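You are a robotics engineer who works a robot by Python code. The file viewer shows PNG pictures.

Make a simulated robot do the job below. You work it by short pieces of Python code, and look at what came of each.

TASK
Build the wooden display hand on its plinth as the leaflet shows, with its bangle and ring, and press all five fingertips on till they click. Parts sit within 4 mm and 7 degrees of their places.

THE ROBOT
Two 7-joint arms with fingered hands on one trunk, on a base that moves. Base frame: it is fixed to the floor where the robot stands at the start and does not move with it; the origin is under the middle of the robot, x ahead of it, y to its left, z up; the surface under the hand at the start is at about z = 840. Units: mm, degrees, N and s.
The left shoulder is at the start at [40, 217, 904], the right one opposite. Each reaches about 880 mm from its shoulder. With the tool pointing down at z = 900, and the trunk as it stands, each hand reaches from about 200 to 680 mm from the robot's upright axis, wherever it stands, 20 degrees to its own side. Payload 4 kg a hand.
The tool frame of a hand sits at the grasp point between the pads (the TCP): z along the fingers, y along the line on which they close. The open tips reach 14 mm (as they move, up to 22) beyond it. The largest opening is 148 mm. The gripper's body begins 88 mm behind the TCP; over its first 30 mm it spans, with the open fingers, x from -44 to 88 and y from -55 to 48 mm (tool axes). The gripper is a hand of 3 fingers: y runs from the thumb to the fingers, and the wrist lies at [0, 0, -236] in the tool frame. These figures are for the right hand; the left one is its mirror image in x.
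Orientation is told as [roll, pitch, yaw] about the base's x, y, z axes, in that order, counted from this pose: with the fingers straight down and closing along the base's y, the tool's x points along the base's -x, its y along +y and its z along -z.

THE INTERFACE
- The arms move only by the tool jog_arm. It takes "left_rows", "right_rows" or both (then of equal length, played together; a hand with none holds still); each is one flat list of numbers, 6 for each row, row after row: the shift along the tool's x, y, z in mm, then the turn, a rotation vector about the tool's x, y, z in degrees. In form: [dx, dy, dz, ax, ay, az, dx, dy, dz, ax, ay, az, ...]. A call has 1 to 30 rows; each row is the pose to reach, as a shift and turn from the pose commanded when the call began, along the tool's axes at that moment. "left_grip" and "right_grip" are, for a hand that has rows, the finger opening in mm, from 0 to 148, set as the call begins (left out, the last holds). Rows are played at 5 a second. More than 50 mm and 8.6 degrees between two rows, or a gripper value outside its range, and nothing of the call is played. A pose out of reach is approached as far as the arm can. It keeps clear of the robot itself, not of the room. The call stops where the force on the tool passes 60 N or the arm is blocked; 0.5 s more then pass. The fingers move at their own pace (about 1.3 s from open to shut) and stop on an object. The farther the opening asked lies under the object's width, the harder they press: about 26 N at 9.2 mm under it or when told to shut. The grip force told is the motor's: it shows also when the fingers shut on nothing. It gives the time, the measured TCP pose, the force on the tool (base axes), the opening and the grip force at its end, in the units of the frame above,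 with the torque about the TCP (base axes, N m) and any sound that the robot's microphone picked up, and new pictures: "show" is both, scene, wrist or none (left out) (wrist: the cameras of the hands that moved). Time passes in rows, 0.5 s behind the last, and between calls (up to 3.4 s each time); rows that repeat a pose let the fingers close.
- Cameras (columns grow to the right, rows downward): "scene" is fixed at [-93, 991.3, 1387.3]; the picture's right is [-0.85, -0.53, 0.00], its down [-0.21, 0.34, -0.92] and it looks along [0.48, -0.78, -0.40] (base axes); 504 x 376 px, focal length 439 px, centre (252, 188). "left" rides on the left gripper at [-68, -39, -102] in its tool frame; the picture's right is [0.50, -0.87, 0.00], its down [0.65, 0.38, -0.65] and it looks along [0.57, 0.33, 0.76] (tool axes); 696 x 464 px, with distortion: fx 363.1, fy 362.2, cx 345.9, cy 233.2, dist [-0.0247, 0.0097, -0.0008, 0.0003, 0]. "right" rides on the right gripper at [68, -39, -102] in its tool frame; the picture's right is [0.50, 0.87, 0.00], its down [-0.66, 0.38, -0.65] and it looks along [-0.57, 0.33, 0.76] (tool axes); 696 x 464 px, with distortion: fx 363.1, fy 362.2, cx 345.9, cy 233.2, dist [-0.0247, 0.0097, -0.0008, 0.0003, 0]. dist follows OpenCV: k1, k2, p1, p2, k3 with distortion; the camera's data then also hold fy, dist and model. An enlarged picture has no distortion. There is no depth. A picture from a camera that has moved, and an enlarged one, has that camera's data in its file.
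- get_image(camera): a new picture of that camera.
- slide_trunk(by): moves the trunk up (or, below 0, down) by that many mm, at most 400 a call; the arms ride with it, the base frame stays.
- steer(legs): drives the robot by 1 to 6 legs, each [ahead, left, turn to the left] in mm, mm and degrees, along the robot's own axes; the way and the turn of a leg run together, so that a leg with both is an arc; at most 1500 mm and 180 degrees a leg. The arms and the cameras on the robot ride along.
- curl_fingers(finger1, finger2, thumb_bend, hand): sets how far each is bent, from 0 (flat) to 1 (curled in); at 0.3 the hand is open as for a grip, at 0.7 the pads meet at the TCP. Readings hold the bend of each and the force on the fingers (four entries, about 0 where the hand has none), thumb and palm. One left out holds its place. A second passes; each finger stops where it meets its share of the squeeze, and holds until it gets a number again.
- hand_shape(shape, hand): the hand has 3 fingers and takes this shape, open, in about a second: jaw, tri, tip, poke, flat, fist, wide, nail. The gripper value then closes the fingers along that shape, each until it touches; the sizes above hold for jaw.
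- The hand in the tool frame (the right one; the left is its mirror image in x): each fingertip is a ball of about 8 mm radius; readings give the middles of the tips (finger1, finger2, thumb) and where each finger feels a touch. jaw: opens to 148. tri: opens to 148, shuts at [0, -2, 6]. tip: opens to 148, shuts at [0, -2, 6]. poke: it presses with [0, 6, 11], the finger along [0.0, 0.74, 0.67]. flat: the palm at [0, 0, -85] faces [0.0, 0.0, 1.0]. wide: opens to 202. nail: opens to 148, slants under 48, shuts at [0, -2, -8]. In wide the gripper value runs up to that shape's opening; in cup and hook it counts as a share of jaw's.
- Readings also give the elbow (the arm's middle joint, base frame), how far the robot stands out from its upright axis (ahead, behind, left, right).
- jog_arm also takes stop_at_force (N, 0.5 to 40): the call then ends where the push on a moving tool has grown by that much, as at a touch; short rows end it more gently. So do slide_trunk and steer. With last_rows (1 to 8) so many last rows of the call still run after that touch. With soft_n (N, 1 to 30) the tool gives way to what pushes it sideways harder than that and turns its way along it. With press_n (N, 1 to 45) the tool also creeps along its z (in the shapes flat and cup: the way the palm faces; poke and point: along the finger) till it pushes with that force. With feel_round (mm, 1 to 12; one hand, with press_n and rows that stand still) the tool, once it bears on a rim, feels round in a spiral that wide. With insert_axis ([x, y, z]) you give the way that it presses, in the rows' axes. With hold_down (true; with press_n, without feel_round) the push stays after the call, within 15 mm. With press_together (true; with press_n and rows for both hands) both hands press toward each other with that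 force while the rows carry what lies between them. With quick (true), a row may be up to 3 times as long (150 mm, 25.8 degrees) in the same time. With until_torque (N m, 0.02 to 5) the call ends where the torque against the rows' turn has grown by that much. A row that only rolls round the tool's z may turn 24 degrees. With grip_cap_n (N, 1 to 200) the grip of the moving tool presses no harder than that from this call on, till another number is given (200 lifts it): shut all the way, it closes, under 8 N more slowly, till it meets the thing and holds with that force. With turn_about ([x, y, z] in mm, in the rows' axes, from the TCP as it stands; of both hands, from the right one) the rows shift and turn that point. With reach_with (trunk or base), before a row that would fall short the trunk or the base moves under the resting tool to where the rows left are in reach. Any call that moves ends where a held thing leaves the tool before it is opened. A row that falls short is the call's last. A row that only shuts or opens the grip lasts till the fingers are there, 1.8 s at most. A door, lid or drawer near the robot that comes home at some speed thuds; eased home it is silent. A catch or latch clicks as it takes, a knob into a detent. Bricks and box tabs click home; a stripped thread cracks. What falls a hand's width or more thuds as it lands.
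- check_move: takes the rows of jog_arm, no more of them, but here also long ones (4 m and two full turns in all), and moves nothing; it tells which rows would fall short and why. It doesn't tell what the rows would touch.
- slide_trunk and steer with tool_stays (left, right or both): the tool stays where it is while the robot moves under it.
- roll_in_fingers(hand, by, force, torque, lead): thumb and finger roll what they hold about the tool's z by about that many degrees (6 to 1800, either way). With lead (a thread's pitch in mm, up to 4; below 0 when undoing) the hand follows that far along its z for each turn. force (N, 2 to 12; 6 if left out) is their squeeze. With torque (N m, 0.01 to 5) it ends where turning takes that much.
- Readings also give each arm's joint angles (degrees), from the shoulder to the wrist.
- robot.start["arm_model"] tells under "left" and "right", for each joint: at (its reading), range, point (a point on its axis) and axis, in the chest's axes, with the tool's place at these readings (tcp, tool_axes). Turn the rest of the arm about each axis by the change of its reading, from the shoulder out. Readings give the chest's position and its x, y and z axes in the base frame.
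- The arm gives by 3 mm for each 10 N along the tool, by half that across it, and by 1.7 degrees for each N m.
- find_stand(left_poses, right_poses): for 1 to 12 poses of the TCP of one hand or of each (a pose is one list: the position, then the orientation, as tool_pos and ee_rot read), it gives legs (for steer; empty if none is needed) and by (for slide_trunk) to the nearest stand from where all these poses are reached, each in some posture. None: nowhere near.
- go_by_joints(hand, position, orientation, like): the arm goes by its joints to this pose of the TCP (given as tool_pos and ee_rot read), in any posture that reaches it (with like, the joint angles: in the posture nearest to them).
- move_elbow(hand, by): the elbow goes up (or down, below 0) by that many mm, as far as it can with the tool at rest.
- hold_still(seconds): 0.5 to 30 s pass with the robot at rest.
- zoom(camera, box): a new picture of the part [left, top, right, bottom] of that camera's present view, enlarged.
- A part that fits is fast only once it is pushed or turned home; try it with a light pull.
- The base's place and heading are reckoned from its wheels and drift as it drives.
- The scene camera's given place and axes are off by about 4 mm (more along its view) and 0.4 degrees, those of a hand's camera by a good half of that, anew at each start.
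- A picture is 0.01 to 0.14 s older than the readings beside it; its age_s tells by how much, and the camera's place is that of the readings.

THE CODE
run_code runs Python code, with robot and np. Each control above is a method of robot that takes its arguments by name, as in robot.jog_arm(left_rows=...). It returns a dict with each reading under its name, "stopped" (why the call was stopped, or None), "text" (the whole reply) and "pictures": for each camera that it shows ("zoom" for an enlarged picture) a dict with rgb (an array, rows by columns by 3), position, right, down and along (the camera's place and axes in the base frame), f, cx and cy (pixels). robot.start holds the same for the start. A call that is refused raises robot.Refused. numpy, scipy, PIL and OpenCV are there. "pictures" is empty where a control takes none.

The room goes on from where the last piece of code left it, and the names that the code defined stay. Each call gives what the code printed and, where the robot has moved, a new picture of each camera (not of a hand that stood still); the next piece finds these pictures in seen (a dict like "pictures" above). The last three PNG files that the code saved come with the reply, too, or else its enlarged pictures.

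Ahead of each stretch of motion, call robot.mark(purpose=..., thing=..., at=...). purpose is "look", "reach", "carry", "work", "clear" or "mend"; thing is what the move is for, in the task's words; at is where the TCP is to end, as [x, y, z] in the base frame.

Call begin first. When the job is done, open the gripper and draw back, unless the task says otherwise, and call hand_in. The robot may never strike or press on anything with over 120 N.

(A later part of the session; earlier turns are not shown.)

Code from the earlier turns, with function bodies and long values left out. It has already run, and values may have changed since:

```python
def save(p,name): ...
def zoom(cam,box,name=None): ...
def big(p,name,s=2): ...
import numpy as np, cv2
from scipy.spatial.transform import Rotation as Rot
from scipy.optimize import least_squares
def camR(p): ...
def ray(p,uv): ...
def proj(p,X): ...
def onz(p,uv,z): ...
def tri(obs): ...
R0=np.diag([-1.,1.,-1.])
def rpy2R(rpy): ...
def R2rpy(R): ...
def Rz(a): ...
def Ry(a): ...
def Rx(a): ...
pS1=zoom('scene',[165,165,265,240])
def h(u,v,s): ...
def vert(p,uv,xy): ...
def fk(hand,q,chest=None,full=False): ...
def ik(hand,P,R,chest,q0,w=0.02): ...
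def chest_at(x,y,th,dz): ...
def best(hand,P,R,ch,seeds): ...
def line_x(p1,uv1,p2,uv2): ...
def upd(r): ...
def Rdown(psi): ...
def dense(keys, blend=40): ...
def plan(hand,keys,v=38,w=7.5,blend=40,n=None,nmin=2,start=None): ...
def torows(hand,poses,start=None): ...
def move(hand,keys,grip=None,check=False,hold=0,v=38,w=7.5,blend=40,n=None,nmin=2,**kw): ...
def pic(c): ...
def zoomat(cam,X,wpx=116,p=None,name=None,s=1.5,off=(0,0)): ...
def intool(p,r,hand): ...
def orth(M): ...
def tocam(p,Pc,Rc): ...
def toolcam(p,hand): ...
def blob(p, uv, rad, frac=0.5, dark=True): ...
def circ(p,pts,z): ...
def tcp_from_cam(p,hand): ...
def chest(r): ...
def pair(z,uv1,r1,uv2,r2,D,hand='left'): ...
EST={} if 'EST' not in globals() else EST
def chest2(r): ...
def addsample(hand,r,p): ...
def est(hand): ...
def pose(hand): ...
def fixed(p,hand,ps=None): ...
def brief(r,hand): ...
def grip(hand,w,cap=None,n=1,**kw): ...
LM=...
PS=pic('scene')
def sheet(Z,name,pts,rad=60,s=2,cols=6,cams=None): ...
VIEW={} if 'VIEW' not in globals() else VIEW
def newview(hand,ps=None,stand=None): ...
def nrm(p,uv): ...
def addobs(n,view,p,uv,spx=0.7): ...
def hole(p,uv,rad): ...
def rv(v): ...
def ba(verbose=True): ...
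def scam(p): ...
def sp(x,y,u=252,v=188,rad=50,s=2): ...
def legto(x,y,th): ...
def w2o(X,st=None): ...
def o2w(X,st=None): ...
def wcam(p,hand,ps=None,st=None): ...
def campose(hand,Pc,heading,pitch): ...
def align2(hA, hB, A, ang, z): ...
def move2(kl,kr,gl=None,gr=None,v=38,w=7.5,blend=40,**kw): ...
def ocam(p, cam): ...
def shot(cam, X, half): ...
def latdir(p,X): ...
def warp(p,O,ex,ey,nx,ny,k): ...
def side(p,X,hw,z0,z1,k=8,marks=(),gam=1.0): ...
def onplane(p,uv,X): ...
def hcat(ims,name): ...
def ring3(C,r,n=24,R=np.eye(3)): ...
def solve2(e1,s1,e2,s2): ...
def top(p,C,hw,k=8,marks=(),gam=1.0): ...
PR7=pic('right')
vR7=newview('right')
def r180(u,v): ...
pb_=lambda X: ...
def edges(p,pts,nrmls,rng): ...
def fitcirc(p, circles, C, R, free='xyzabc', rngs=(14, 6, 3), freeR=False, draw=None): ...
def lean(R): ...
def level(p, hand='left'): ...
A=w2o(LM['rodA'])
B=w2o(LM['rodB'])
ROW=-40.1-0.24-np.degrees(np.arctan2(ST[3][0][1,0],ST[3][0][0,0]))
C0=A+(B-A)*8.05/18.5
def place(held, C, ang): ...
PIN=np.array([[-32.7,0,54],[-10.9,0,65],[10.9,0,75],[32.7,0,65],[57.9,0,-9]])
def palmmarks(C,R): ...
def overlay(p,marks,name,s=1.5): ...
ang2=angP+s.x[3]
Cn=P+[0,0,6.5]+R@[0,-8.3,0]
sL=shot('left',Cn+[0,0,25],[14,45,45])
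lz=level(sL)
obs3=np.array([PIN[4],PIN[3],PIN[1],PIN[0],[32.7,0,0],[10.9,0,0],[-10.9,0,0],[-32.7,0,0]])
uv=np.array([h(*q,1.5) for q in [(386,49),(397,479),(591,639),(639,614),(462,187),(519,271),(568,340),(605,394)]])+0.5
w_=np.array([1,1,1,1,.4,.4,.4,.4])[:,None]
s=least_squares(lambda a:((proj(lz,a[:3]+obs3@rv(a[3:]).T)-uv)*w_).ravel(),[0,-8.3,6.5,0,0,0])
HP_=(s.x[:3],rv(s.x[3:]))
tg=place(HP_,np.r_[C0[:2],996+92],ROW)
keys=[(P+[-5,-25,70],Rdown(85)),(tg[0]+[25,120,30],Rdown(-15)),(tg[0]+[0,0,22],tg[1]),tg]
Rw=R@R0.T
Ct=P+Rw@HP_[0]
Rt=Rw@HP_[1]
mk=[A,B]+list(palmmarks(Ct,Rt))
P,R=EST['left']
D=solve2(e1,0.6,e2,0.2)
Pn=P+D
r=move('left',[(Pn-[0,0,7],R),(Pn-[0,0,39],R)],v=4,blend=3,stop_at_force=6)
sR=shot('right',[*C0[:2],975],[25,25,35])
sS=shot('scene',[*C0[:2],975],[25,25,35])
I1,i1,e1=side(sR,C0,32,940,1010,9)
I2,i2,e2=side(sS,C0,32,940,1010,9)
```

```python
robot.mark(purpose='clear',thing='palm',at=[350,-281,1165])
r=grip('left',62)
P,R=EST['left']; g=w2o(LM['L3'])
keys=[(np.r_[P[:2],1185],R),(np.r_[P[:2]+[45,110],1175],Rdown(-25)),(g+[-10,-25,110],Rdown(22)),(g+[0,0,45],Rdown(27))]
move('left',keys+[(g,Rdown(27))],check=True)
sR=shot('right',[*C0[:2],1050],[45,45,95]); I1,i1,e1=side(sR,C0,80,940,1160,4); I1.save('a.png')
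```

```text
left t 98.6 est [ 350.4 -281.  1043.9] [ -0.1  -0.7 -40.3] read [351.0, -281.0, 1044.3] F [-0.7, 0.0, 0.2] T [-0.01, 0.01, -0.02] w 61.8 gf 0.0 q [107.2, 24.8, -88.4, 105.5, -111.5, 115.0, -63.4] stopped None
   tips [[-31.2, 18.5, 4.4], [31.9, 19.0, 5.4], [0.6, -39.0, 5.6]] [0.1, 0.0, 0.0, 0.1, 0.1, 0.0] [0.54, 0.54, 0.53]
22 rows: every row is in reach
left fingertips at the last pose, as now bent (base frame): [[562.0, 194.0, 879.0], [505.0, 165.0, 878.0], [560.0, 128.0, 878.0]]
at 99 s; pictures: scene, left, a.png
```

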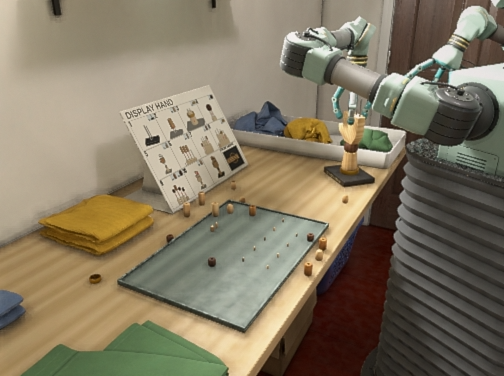

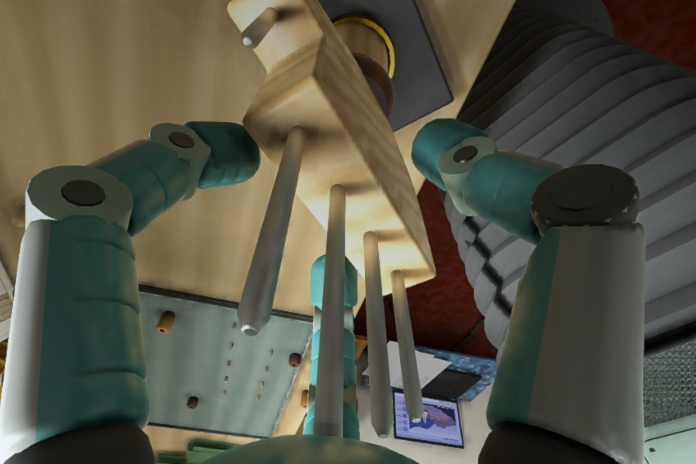

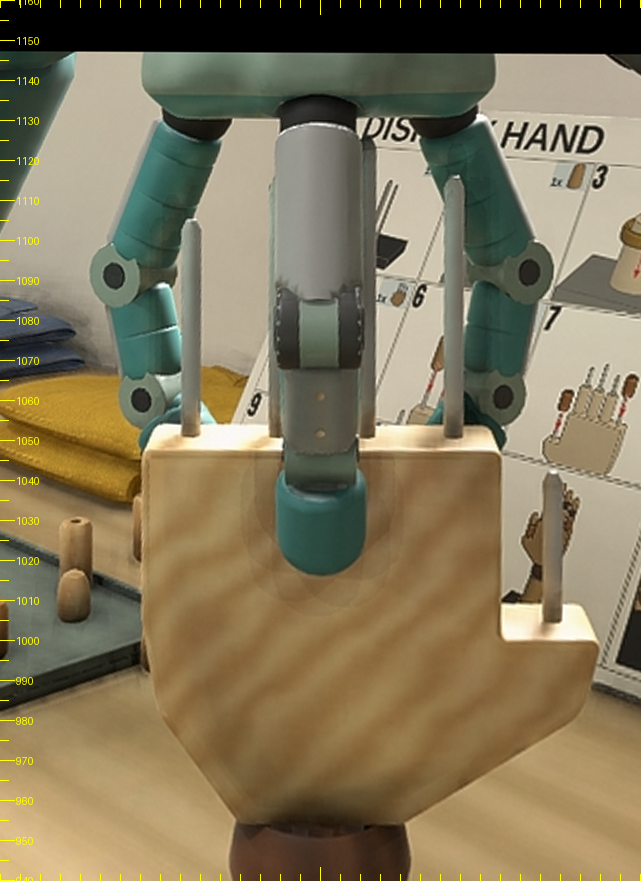

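```python
SEG=[(0,0,0,7.18),(0,0,0,3.06)]; TIP=[(0,0,0,5.58)]
def locate(n,model,name='a.png'):
    g=w2o(LM[n]); sL=shot('left',g,[10,10,5])
    # coarse search on the top view, then fit
    I,im=top(sL,g,16,8); gr=cv2.GaussianBlur(im.astype(np.float32),(0,0),1.2)
    gm=np.sqrt((cv2.Sobel(gr,cv2.CV_32F,1,0)**2+cv2.Sobel(gr,cv2.CV_32F,0,1)**2).sum(2)); gm=np.minimum(gm,np.percentile(gm,96))
    K=np.zeros((141,141),np.float32)
    for c in model: cv2.circle(K,(70,70),int(round(c[3]*8)),1,2)
    sc=cv2.matchTemplate(gm,K,cv2.TM_CCORR); y,x=np.unravel_index(np.argmax(sc),sc.shape)
    c0=g+[(128-(y+70))/8,(128-(x+70))/8,0]
    C,_,rd,e=fitcirc(sL,model,c0,np.eye(3),free='xy',rngs=(8,4,3),draw=name)
    print(n,'at',C.round(2),'vs map',(C-g).round(2),'res',round(e,2)); return C,sL
robot.mark(purpose='reach',thing='long finger segment',at=[float(g[0]),float(g[1]),883])
r=move('left',keys); print(r['left_elbow'])
C,sL=locate('L3',SEG)
```

```text
left t 104.1 est [541.1 162.1 929.5] [ 0.1 -0.1 27. ] read [540.6, 161.1, 928.8] F [0.2, -0.3, -0.7] T [0.03, -0.02, 0.0] w 62.4 gf 0.0 q [104.0, 74.9, -105.5, 83.6, -120.5, 107.1, -65.4] stopped None
[286.7, 279.1, 1174.6]
L3 at [543.26 162.66 884.01] vs map [-0.01  0.55  0.  ] res 0.19
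at 104 s; pictures: scene, left, a.png
```

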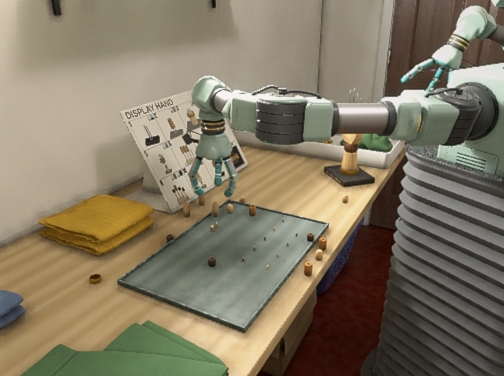

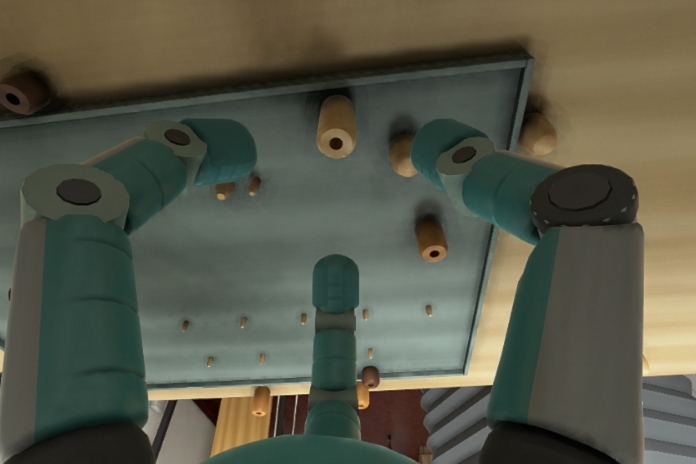

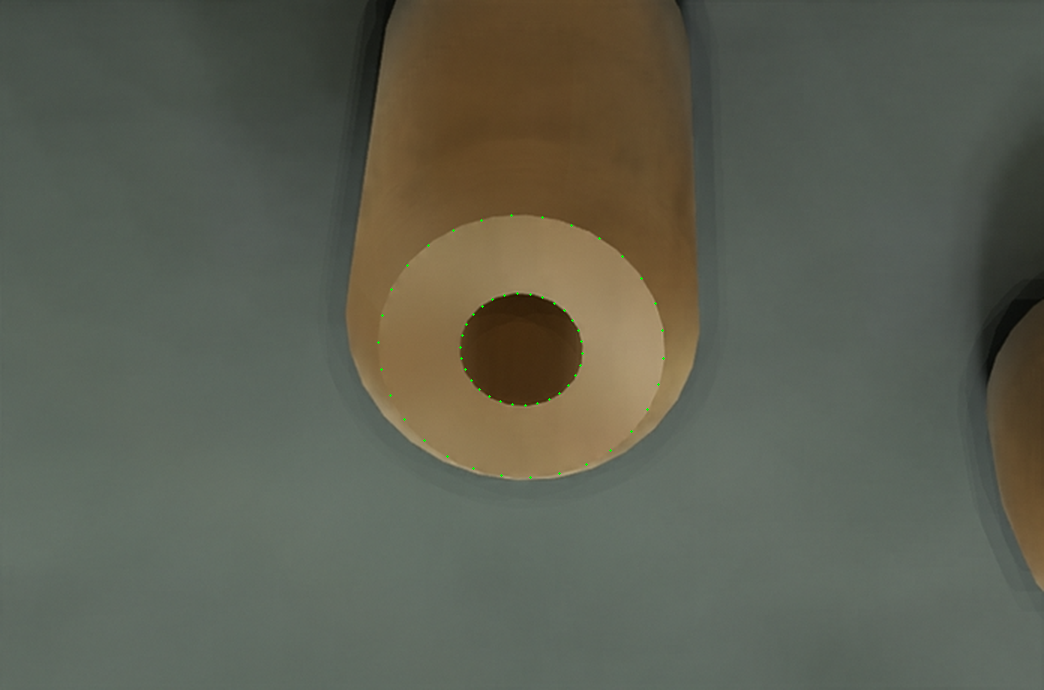

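```python
def intoolpose(model,C0_,free='xyz',rngs=(14,6,3),name=None):
    P,R=EST['left']; sL=shot('left',P+R@R0.T@C0_,[11,11,5]); lz=level(sL)
    return fitcirc(lz,model,C0_,np.eye(3),free=free,rngs=rngs,draw=name)
def descend(n,C,psi,dz,model,op=32,v=14):
    R=Rdown(psi); r=move('left',[(C+[0,0,dz+18],R),(C+[0,0,dz],R)],grip=op,v=v,blend=5,stop_at_force=4)
    C2,_=locate(n,model); P,R=EST['left']; off=C2-P; print('part minus tool',off.round(2)); return C2
C2=descend('L3',C,27,-3,SEG)
```

```text
left t 107.0 est [543.9 163.4 880.8] [ 0.1 -0.  27. ] read [545.4, 162.5, 880.3] F [-0.3, -0.7, 0.1] T [0.01, 0.01, -0.01] w 30.3 gf 0.1 q [96.5, 74.5, -104.8, 82.5, -117.3, 98.1, -61.8] stopped None
L3 at [543.82 162.33 884.01] vs map [0.55 0.23 0.  ] res 0.13
part minus tool [-0.08 -1.11  3.19]
at 107 s; pictures: scene, left, a.png
```

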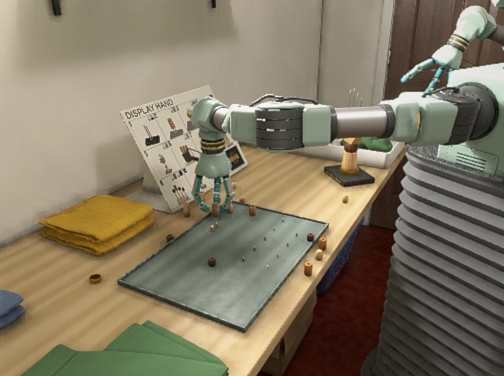

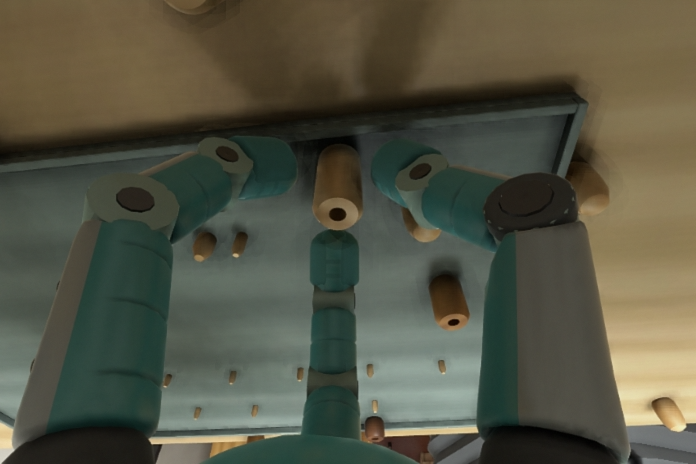

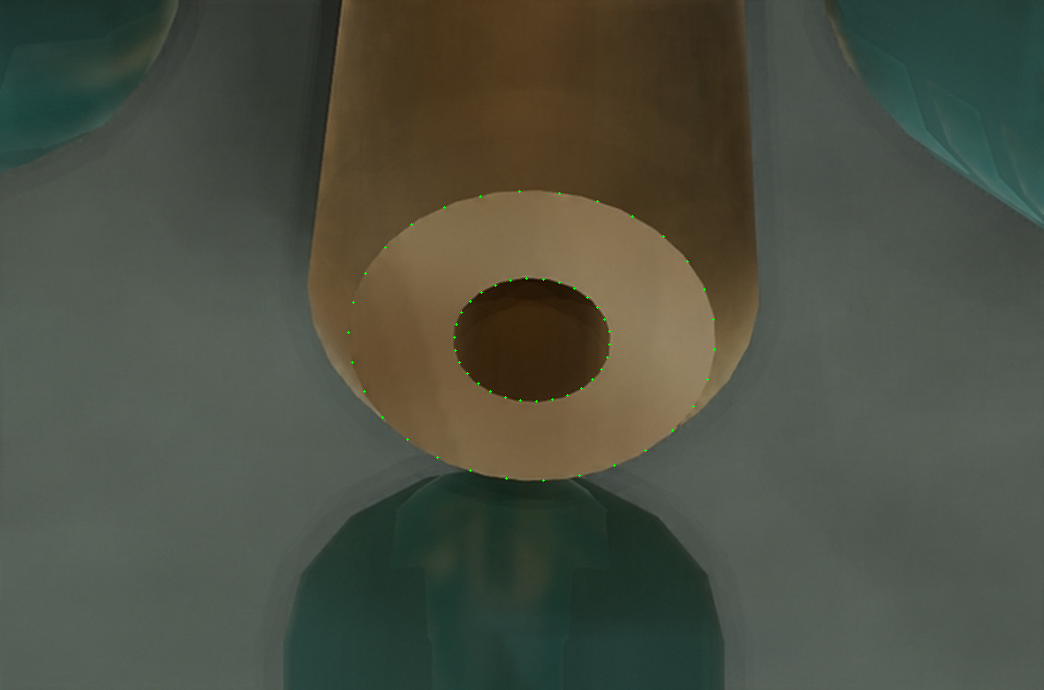

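```python
def closeon(C2,cap=7.5,w=4,hold=5):
    P,R=EST['left']; d=(C2-P)*[1,1,0]
    r=move('left',[(P+0.9*d,R)],n=1,hold=hold,grip=w,grip_cap_n=cap); print('   ',r['left_fingertips'],r['left_finger forces'],r['left_bend']); return r
def held(model,z0,name='a.png',C0_=None):
    P,R=EST['left']; C0_=np.array([0,0,z0]) if C0_ is None else np.array(C0_)
    sL=shot('left',P+R@R0.T@C0_,[11,11,5]); lz=level(sL)
    I,im=top(lz,C0_,16,8); gr=cv2.GaussianBlur(im.astype(np.float32),(0,0),1.2)
    gm=np.sqrt((cv2.Sobel(gr,cv2.CV_32F,1,0)**2+cv2.Sobel(gr,cv2.CV_32F,0,1)**2).sum(2)); gm=np.minimum(gm,np.percentile(gm,96))
    K=np.zeros((141,141),np.float32)
    for c in model: cv2.circle(K,(70,70),int(round(c[3]*8)),1,2)
    sc=cv2.matchTemplate(gm,K,cv2.TM_CCORR); y,x=np.unravel_index(np.argmax(sc),sc.shape)
    c0=C0_+[(128-(y+70))/8,(128-(x+70))/8,0]
    C,Rc,rd,e=fitcirc(lz,model,c0,np.eye(3),free='xyzab',rngs=(10,5,3),draw=name); print('held top',C.round(2),'lean',lean(Rc),'res',round(e,2)); return C,Rc
r=closeon(C2)
Hh=held(SEG,5)
```

```text
left t 108.3 est [544.4 162.9 881.3] [ 0.1 -0.  27. ] read [544.9, 162.9, 880.8] F [-0.4, -0.2, 0.2] T [0.01, 0.04, 0.04] w 12.0 gf 7.6 q [96.5, 74.3, -104.8, 82.4, -117.3, 98.1, -61.8] stopped None
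    [[-12.4, 5.9, 5.8], [13.0, 7.9, 6.3], [-1.1, -13.3, 6.1]] [7.1, 7.8, 0.0, 0.0, 7.2, 0.0] [0.67, 0.66, 0.67]
held top [-1.57  1.76  4.33] lean [-1.1   2.48] res 0.12
at 108 s; pictures: scene, left, a.png
```

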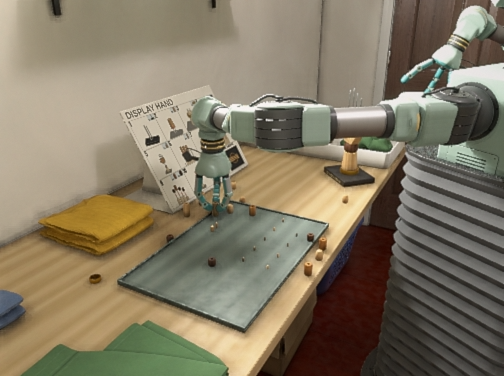

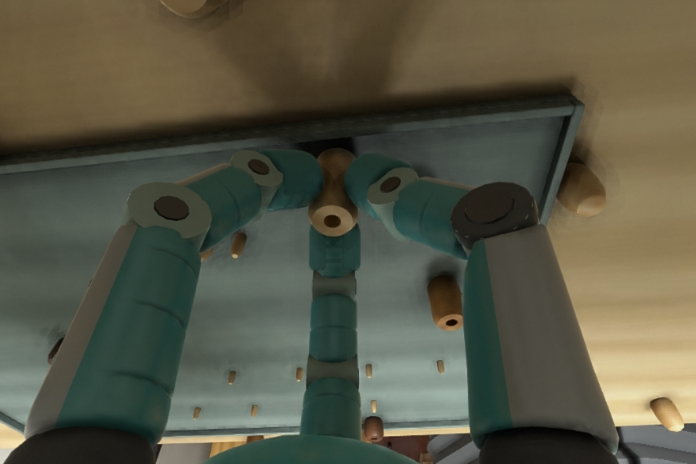

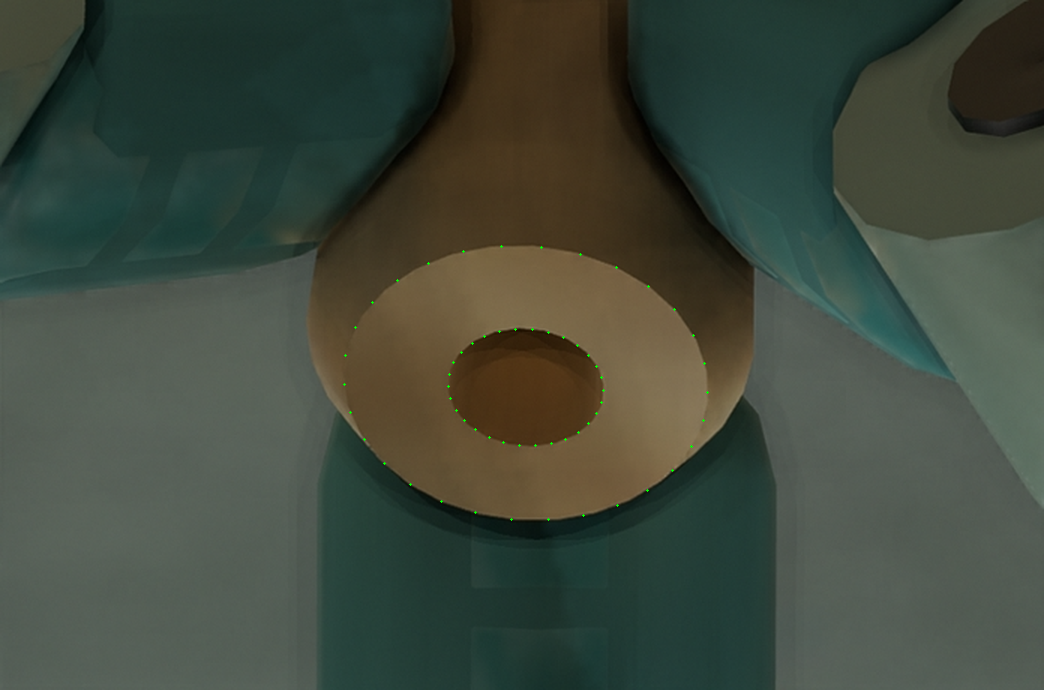

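```python
U=np.array([np.cos(np.radians(ROW)),np.sin(np.radians(ROW)),0]); Cpal=np.r_[C0[:2],1051.]
PT=Cpal+PIN@Rz(ROW).T
sR=shot('right',Cpal+12*U+[0,0,35],[40,40,50]); sS=shot('scene',Cpal+12*U+[0,0,35],[40,40,50])
I1,i1,e1=side(sR,C0+12*U,55,1030,1135,9,PT); I2,i2,e2=side(sS,C0+12*U,35,1030,1135,9,PT); hcat([I1,I2],'a.png')
```

```text
at 108 s; pictures: a.png
```

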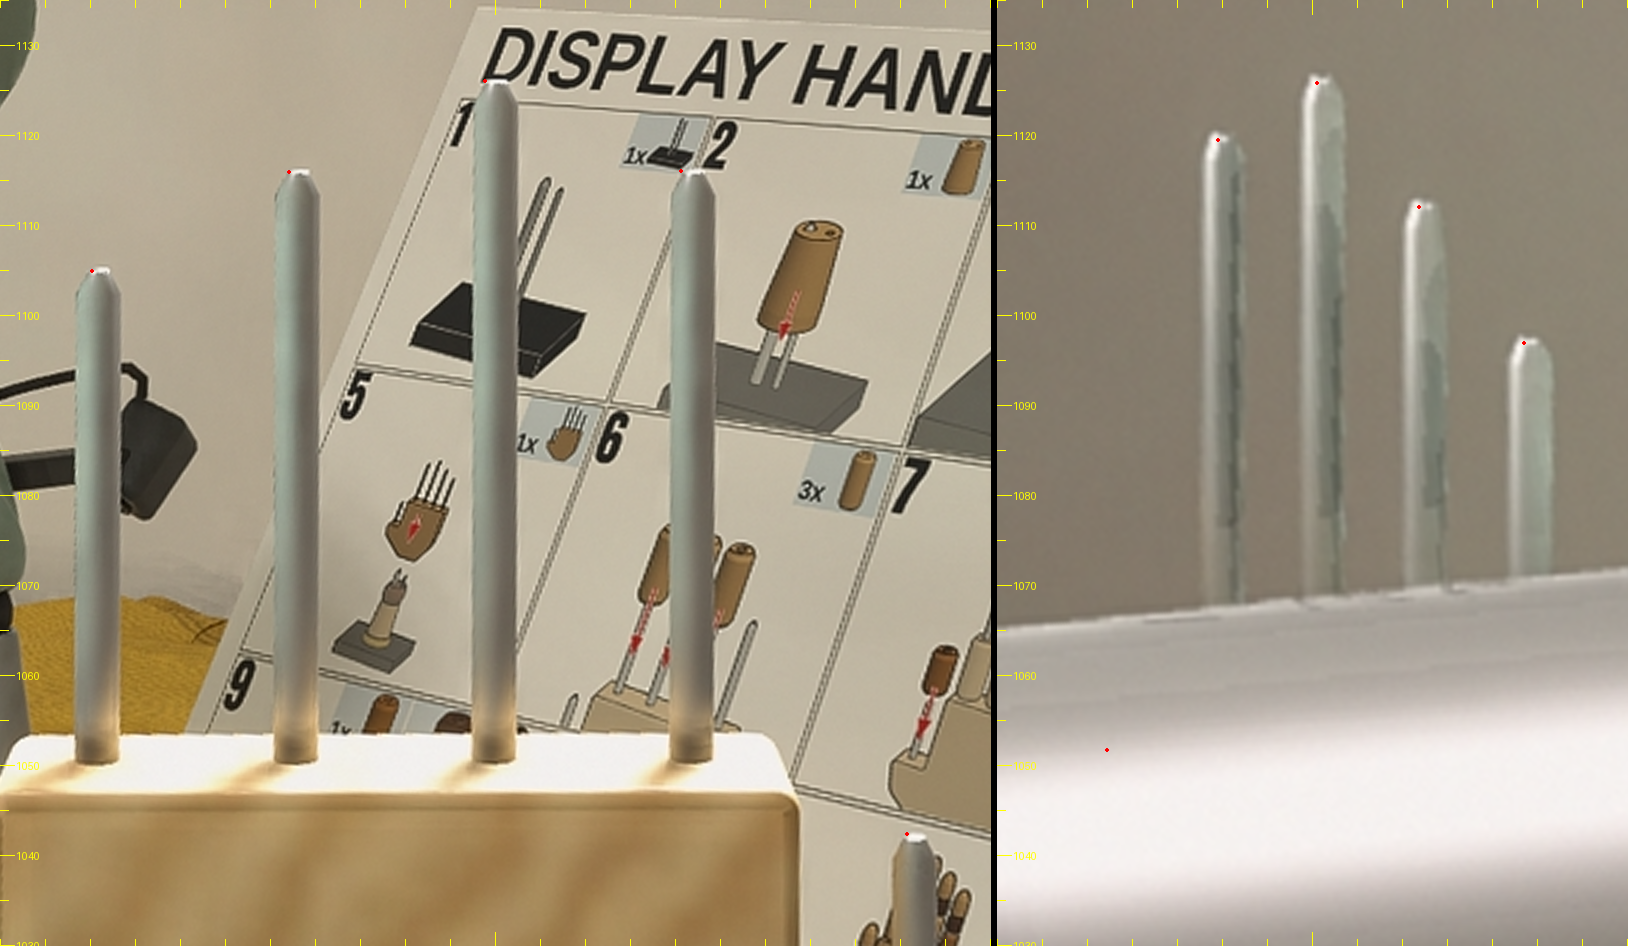

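```python
PT=PT+solve2(e1,0.95,e2,0.75); PN=dict(little=0,ring=1,middle=2,index=3,thumb=4)
def placeround(H,Ctop,psi):
    Cc,Rc=H; z=Rc[:,2]; ax=np.cross(z,[0,0,1.]); Rl=Rot.from_rotvec(ax/max(np.linalg.norm(ax),1e-9)*np.arcsin(np.linalg.norm(ax))).as_matrix()
    Rw=Rz(psi)@Rl; return np.array(Ctop)-Rw@Cc,Rw@R0
def band(p,X,zc,hz,s0,r,sr=3.5,k=12):
    e,d=latdir(p,X); hw=r+sr+2; O=np.array([X[0],X[1],zc+hz])+(s0-hw)*e
    im=cv2.GaussianBlur(warp(p,O,e,np.array([0,0,-1.]),int(2*hw*k)+1,int(2*hz*k)+1,k).astype(np.float32),(0,0),1.0)
    g=np.linalg.norm(np.median(np.gradient(im,axis=1),axis=0),axis=1); g=np.sqrt(g); xs=np.arange(len(g))/k-hw
    best=(-1,0,0)
    for rr in r+np.arange(-0.25,0.26,0.05):
        c=np.arange(-sr,sr,0.02); sc=np.interp(c-rr,xs,g)*np.interp(c+rr,xs,g); i=np.argmax(sc)
        if sc[i]>best[0]: best=(sc[i],c[i],rr)
    return s0+best[1],best[2],best[0]
def gap(pin,H,L,name='b.png',rad=9.0,zb=(5,12),cams=('right','scene'),hw=24,pz=(-7,2.5),k=12):
    # side views of the held part over a pin; returns sideways needs at the part's foot
    X=PT[PN[pin]]; P,R=EST['left']; Rw=R@R0.T; Ct=P+Rw@H[0]; ax=Rw@H[1][:,2]; foot=Ct-L*ax; ims=[]; out=[]
    z0=X[2]-16; z1=max(Ct[2]+6,X[2]+30)
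    for cam in cams:
        p=shot(cam,[X[0],X[1],(z0+z1)/2],[14,14,(z1-z0)/2]); e,d=latdir(p,X)
        sp_,rp,q1=band(p,X,X[2]+pz[0],pz[1],0,2.5,3); s0=(foot-X)@e
        a=[band(p,X,foot[2]+z,1.5,s0,rad) for z in zb]
        mk=[X+sp_*e+pz[0]*np.array([0,0,1.])+s*rp*e for s in (-1,1)]+[np.r_[X[:2],foot[2]+z]+(b[0]+s*b[1])*e for z,b in zip(zb,a) for s in (-1,1)]+[np.r_[X[:2],foot[2]]+s0*e]
        ims.append(side(p,X,hw,z0,z1,k,mk)[0]); out.append((e,sp_,[b[0] for b in a],s0))
        print(cam,'pin %.2f (r %.2f) part'%(sp_,rp),np.round([b[0] for b in a],2),'r',np.round([b[1] for b in a],2),'model %.2f'%s0,'need %.2f'%(sp_-a[0][0]))
    hcat(ims,name); print('foot',foot.round(1),'over tip by %.1f'%(foot[2]-X[2]),'lean',np.degrees(ax[:2]).round(2))
    return out,foot
def carry(pin,H,L,psi,up=70,clear=8,check=False,v=38):
    X=PT[PN[pin]]; tg=placeround(H,X+[0,0,clear+L],psi); P,R=EST['left']
    psi0=R2rpy(R)[2]; d=(P-tg[0])*[1,1,0]; d/=np.linalg.norm(d)
    zt=max(tg[0][2],PT[2][2]+L+8)+18
    keys=[(P+[0,0,up],R),(np.r_[tg[0][:2]+d[:2]*110,zt+5],Rz(0.2*(psi0-psi))@tg[1]),(np.r_[tg[0][:2],zt],tg[1]),tg]
    if check: return move('left',keys+[(tg[0]-[0,0,45],tg[1])],check=True,v=v)
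    r=move('left',keys,v=v,blend=35); print('   elbow',r['left_elbow'],r['left_finger forces'],'aim',tg[0].round(1)); return r
carry('middle',Hh,38,-10,check=True)
```

```text
21 rows: every row is in reach
left fingertips at the last pose, as now bent (base frame): [[368.0, -293.0, 1118.0], [344.0, -287.0, 1119.0], [353.0, -310.0, 1118.0]]
at 108 s; pictures: scene
```

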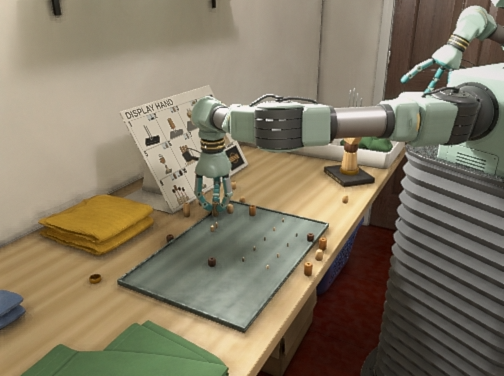

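```python
robot.mark(purpose='carry',thing='long segment for the middle finger',at=[float(PT[2][0]),float(PT[2][1]),1134])
r=carry('middle',Hh,38,-10)
Hh=held(SEG,5,C0_=Hh[0])
out,foot=gap('middle',Hh,38,zb=(5.5,15))
```

```text
left t 113.7 est [ 355.3 -295.8 1167.9] [ 2.1  1.  -9.7] read [355.3, -296.9, 1167.5] F [-0.3, 0.0, 0.3] T [-0.02, 0.0, 0.01] w 12.6 gf 7.5 q [120.9, 17.8, -88.8, 85.9, -108.3, 131.5, -52.5] stopped None
   elbow [349.2, -33.1, 1334.3] [6.7, 8.3, 0.0, 0.0, 6.0, 0.0] aim [ 353.8 -296.8 1167.6]
held top [-1.38  1.72  4.6 ] lean [-0.26  1.61] res 0.11
right pin -0.38 (r 2.45) part [0.05 0.21] r [8.85 8.85] model 0.11 need -0.43
scene pin -0.16 (r 2.25) part [-0.99 -0.55] r [9.   9.15] model -1.65 need 0.83
foot [ 353.9 -293.6 1134.5] over tip by 8.5 lean [ 0.65 -0.63]
at 114 s; pictures: scene, left, a.png, b.png
```

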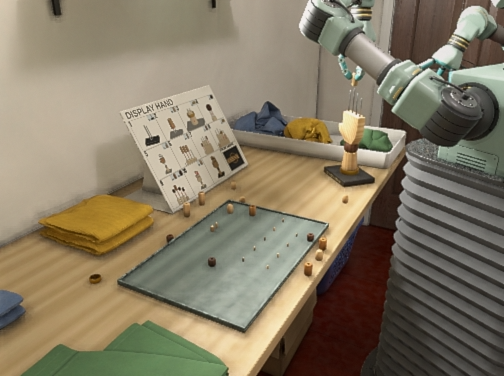

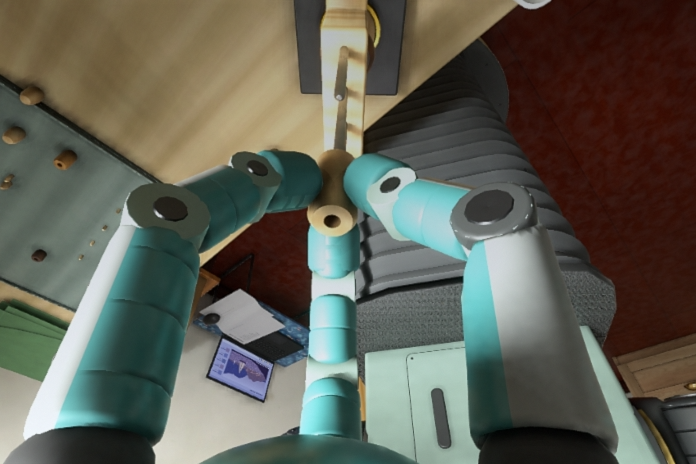

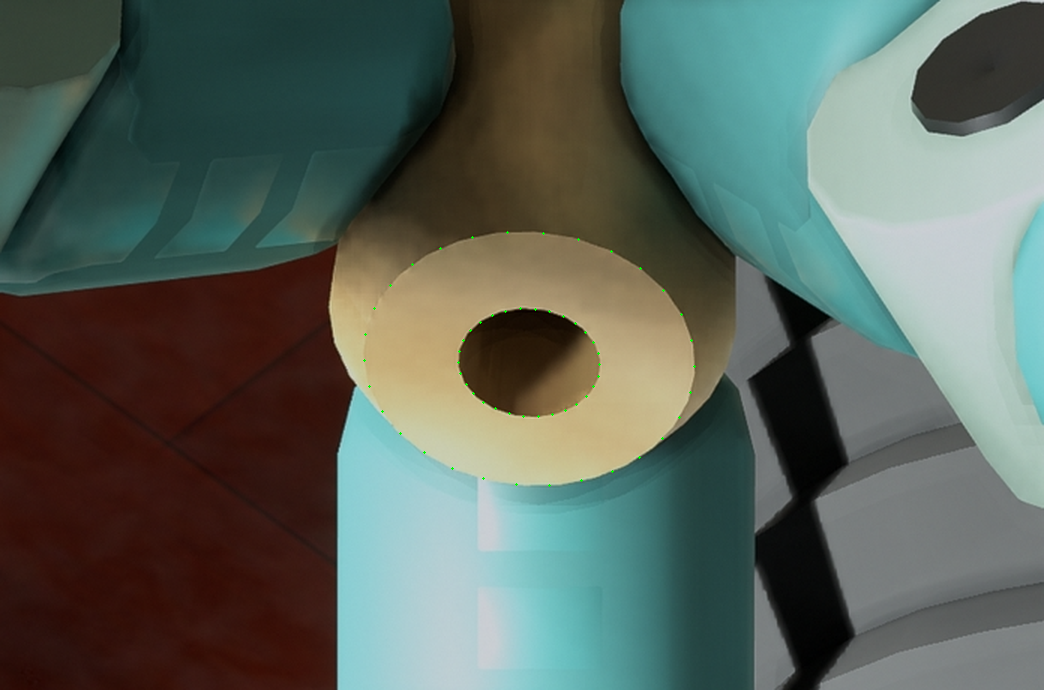

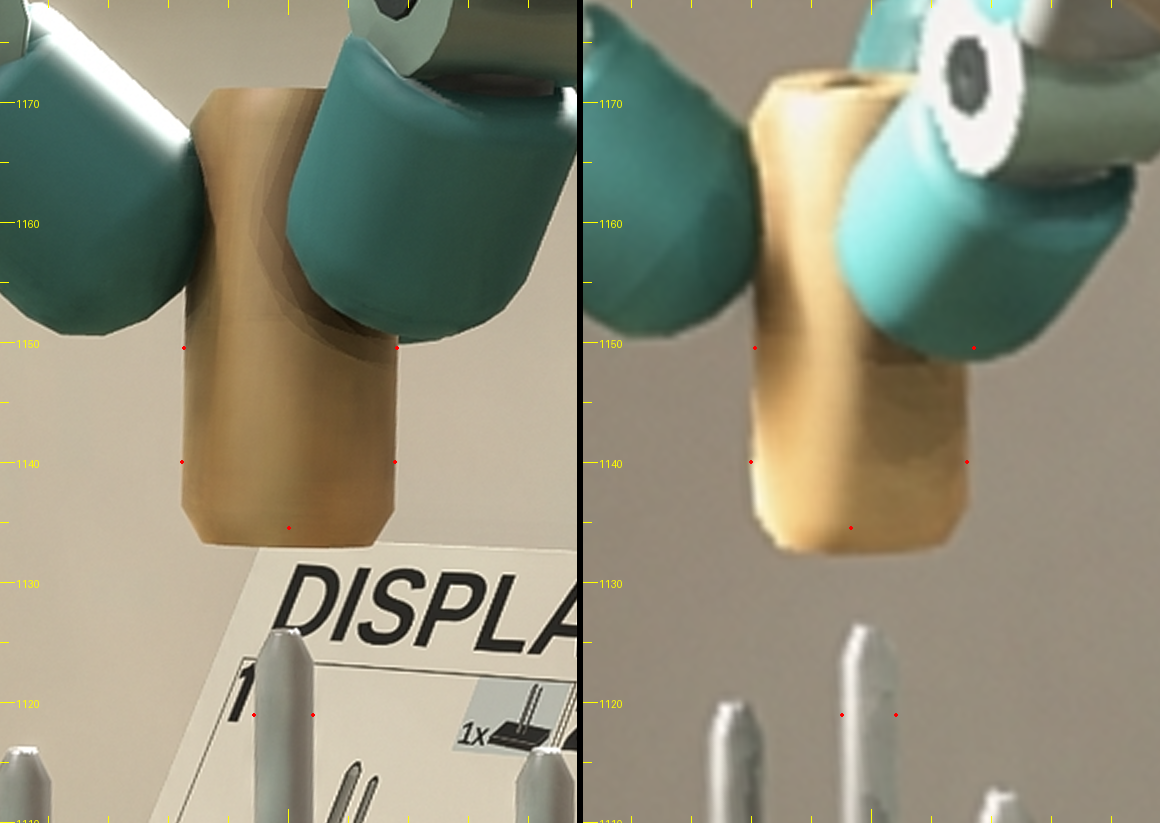

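```python
def thread(out,foot,H,zend,need=None,lv=0.7,v=4,f=3.0,first=4):
    P,R=EST['left']; need=[o[1]-o[2][0] for o in out] if need is None else need
    D=solve2(out[0][0],need[0],out[1][0],need[1]); ax=(R@R0.T)@H[1][:,2]
    Rc=Rot.from_rotvec(lv*np.cross(ax,[0,0,1.])).as_matrix(); Pn=foot+D-Rc@(foot-P); Rn=Rc@R; print('shift',D.round(2))
    return move('left',[(Pn-[0,0,first],Rn),(np.r_[Pn[:2],zend],Rn)],v=v,blend=1.5,stop_at_force=f)
def look(pin,z0,z1,name='b.png',hw=34,k=8,cams=('right','scene')):
    X=PT[PN[pin]]; ims=[]
    for cam in cams:
        p=shot(cam,[X[0],X[1],(z0+z1)/2],[hw*.7,hw*.7,(z1-z0)/2]); ims.append(side(p,X,hw,z0,z1,k)[0])
    hcat(ims,name)
r=thread(out,foot,Hh,1135.5,need=[-0.35,0.9])
look('middle',1085,1160)
```

```text
shift [-0.82 -0.39  0.  ]
left t 116.4 est [ 354.1 -297.7 1136.2] [ 1.9  0.7 -9.7] read [354.7, -298.5, 1136.2] F [0.0, -0.3, -0.1] T [-0.01, -0.03, 0.03] w 12.7 gf 8.0 q [116.9, 18.8, -87.6, 90.5, -109.3, 128.0, -47.2] stopped None
at 116 s; pictures: scene, left, b.png
```

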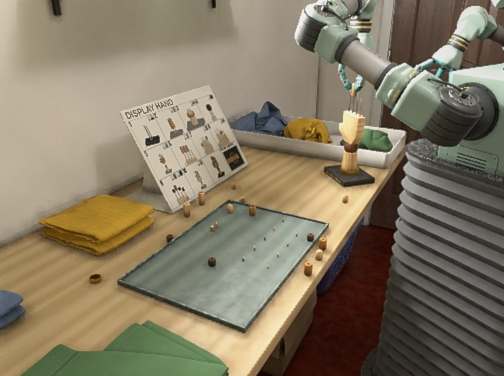

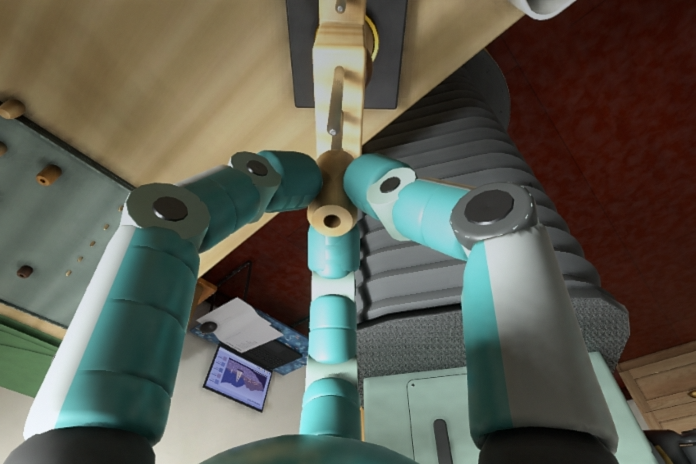

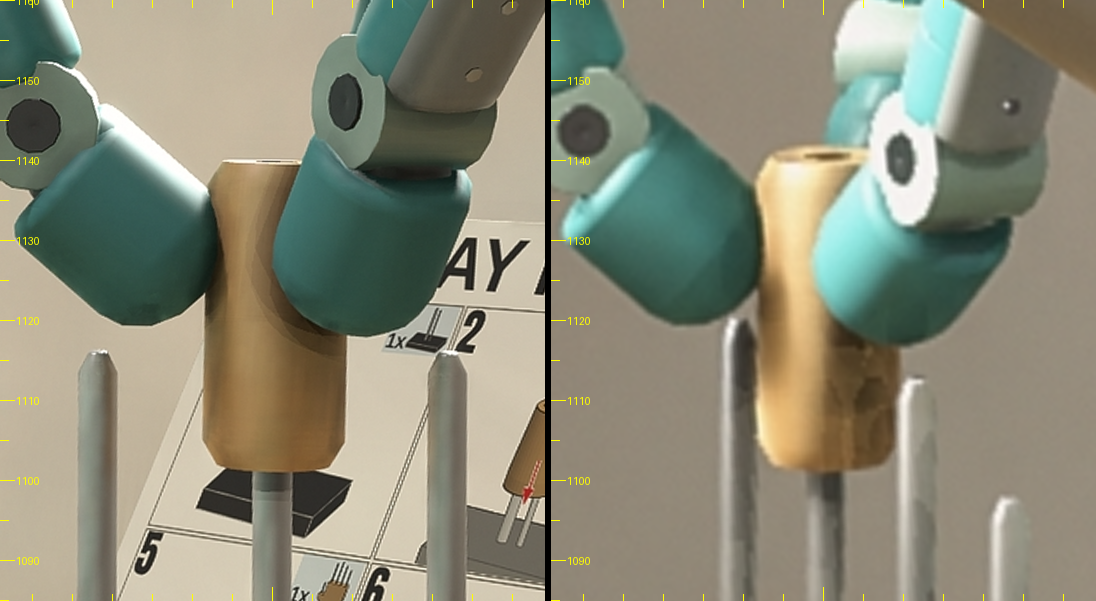

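```python
def goto(n,psi,zup=1185,h_=45,op=None,what='',check=False):
    P,R=EST['left']; g=w2o(LM[n]); psi0=R2rpy(R)[2]; d=(g-P)*[1,1,0]; dist=np.linalg.norm(d); d/=dist
    keys=[(np.r_[P[:2],zup],Rdown(psi0)),(np.r_[P[:2]+d[:2]*min(120,dist*.45),zup-8],Rdown(psi0+0.2*(psi-psi0))),(g-d*22+[0,0,h_+65],Rdown(psi0+0.92*(psi-psi0))),(g+[0,0,h_],Rdown(psi))]
    if check: return move('left',keys+[(g,Rdown(psi))],check=True)
    robot.mark(purpose='reach',thing=what,at=[float(v) for v in g])
    r=move('left',keys,grip=op,blend=30); print('   elbow',r['left_elbow']); return r
robot.mark(purpose='clear',thing='long segment for the middle finger',at=[354,-297,1180])
r=grip('left',34)
look('middle',1040,1150,k=6)
goto('L1',-20,check=True)
```

```text
left t 117.5 est [ 354.1 -297.7 1136.2] [ 1.9  0.7 -9.7] read [354.6, -298.7, 1136.2] F [0.5, -0.2, 0.0] T [0.0, 0.01, -0.01] w 33.1 gf 0.0 q [116.9, 18.8, -87.6, 90.5, -109.3, 128.0, -47.2] stopped None
   tips [[-21.4, 13.2, 6.5], [21.4, 12.0, 5.5], [-0.1, -24.7, 6.4]] [0.1, 0.0, 0.0, 0.0, 0.1, 0.1] [0.61, 0.61, 0.61]
22 rows: every row is in reach
left fingertips at the last pose, as now bent (base frame): [[639.0, 201.0, 873.0], [600.0, 214.0, 873.0], [607.0, 173.0, 873.0]]
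at 118 s; pictures: scene, left, b.png
```

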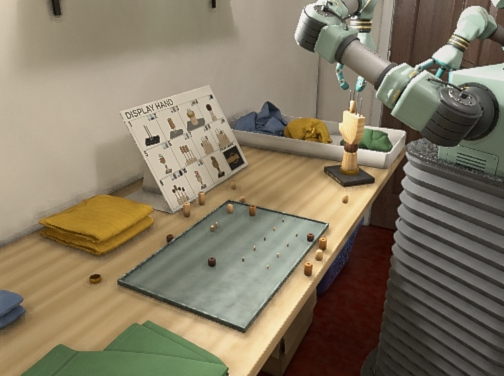

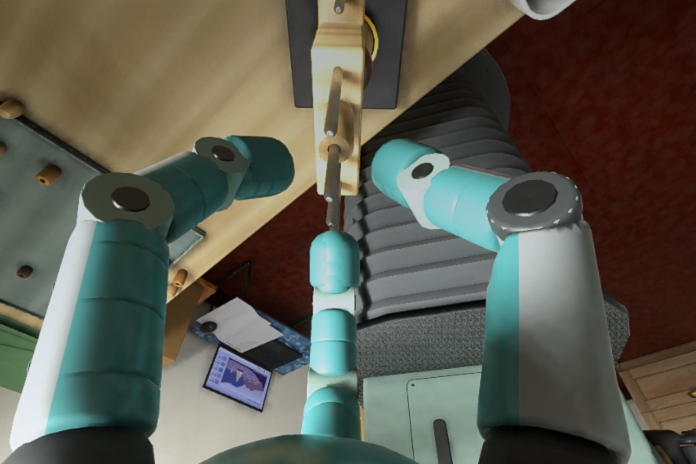

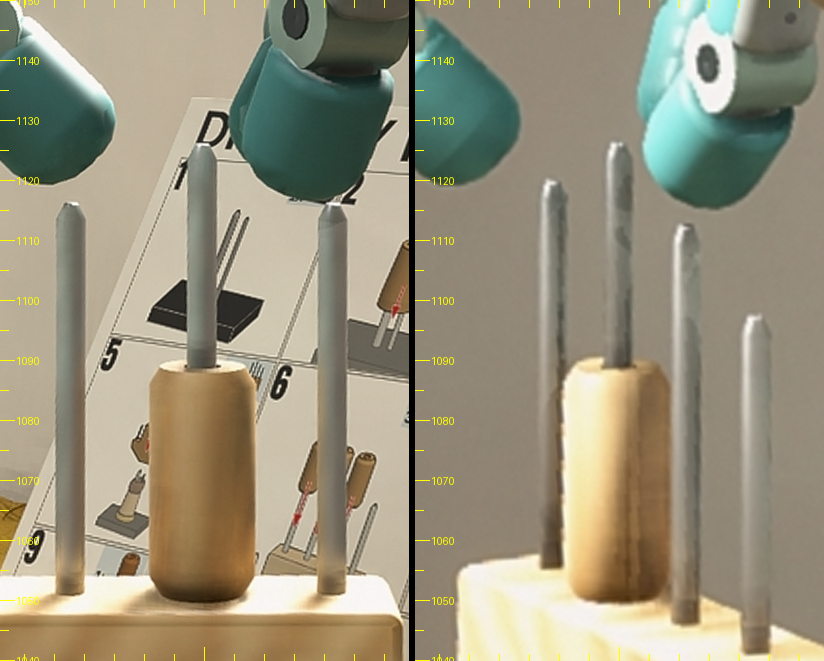

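```python
ws=scam(pS1); print('leaflet foot',onz(ws,h(80,490,2),840),onz(ws,h(740,72,2),840))
wr=wcam(PR7,'right',(VIEW[vR7]['P'],VIEW[vR7]['R']),2)
print('top right',tri([(scam(PS),(208.5,84.5)),(wr,(140,347))]))
r=goto('L1',-20,what='long finger segment')
C,sL=locate('L1',SEG)
```

```text
leaflet foot [656.561 199.08  840.   ] [ 673.137 -148.995  840.   ]
top right (array([ 824.559, -202.016, 1105.119]), [2.15, 2.15])
left t 122.9 est [615.7 195.3 923.2] [ -0.1  -0.3 -20.1] read [616.6, 195.7, 923.2] F [0.1, -1.2, -0.1] T [0.05, 0.0, 0.02] w 33.7 gf 0.1 q [102.3, 63.2, -110.9, 53.4, -111.5, 102.5, -129.7] stopped None
   elbow [333.5, 226.0, 1179.1]
L1 at [614.41 195.3  877.87] vs map [ 1.11 -0.56  0.  ] res 0.29
at 123 s; pictures: scene, left, a.png
```

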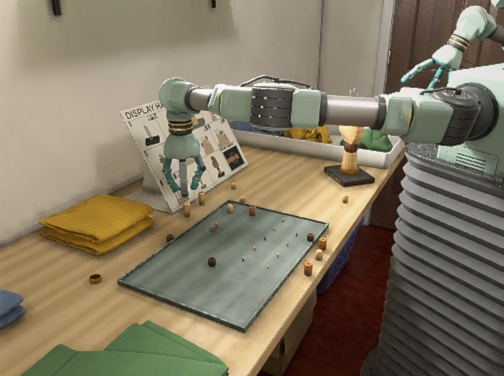

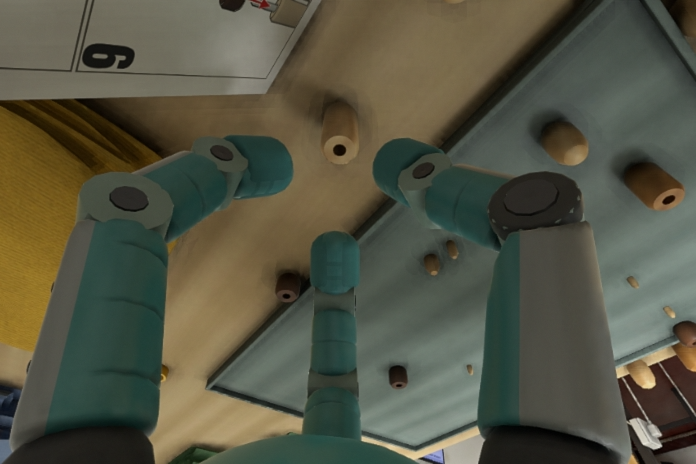

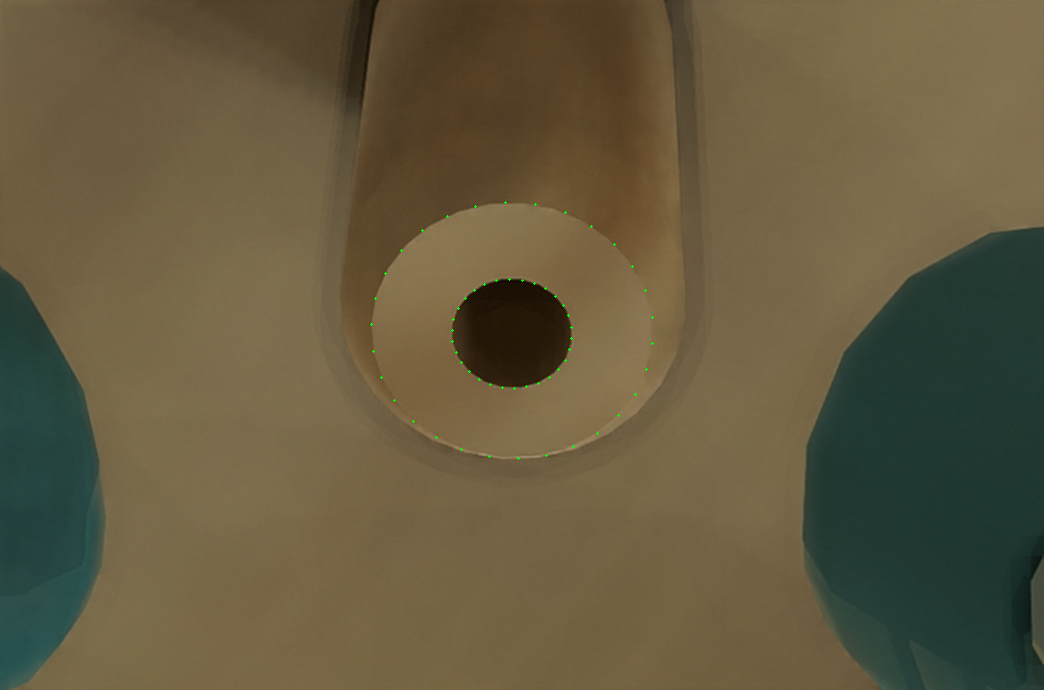

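```python
GC=np.array([-0.8,0.8,0])
def pick(n,C,psi,dz,model,op=31,cap=7.5,w=4):
    o=Rz(psi)@GC
    R=Rdown(psi); r=move('left',[(C-o+[0,0,dz+18],R),(C-o+[0,0,dz],R)],grip=op,v=14,blend=5,stop_at_force=4)
    if r['stopped']: return None
    C2,_=locate(n,model); P,R=EST['left']; off=C2-o-P; print('part minus grasp centre',off.round(2))
    if np.linalg.norm(off[:2])>3.5: return None
    r=closeon(C2-o,cap,w); return held(model,off[2]+1)
Hh=pick('L1',C,-20,-3,SEG)
```

```text
left t 125.6 est [614.  194.5 874.9] [  0.1   0.2 -20.1] read [615.1, 194.8, 875.8] F [-0.8, 0.1, -0.5] T [0.0, 0.02, 0.01] w 30.6 gf 0.1 q [95.1, 63.1, -108.8, 53.4, -108.7, 95.8, -126.6] stopped None
L1 at [614.43 195.19 877.87] vs map [ 1.13 -0.66  0.  ] res 0.34
part minus grasp centre [ 0.92 -0.35  2.92]
left t 127.7 est [614.3 195.2 875.7] [  0.1   0.2 -20. ] read [613.8, 195.6, 876.5] F [0.7, 0.4, -0.2] T [-0.02, 0.01, 0.0] w 14.7 gf 7.5 q [95.1, 63.0, -108.8, 53.1, -108.6, 95.8, -126.7] stopped None
    [[-12.2, 7.2, 4.7], [13.1, 7.8, 4.7], [-0.1, -13.0, 4.9]] [6.5, 6.6, 0.0, 0.0, 6.6, 0.0] [0.67, 0.66, 0.66]
held top [-1.49  1.08  3.1 ] lean [-1.08 -0.5 ] res 0.11
at 128 s; pictures: scene, left, a.png
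```

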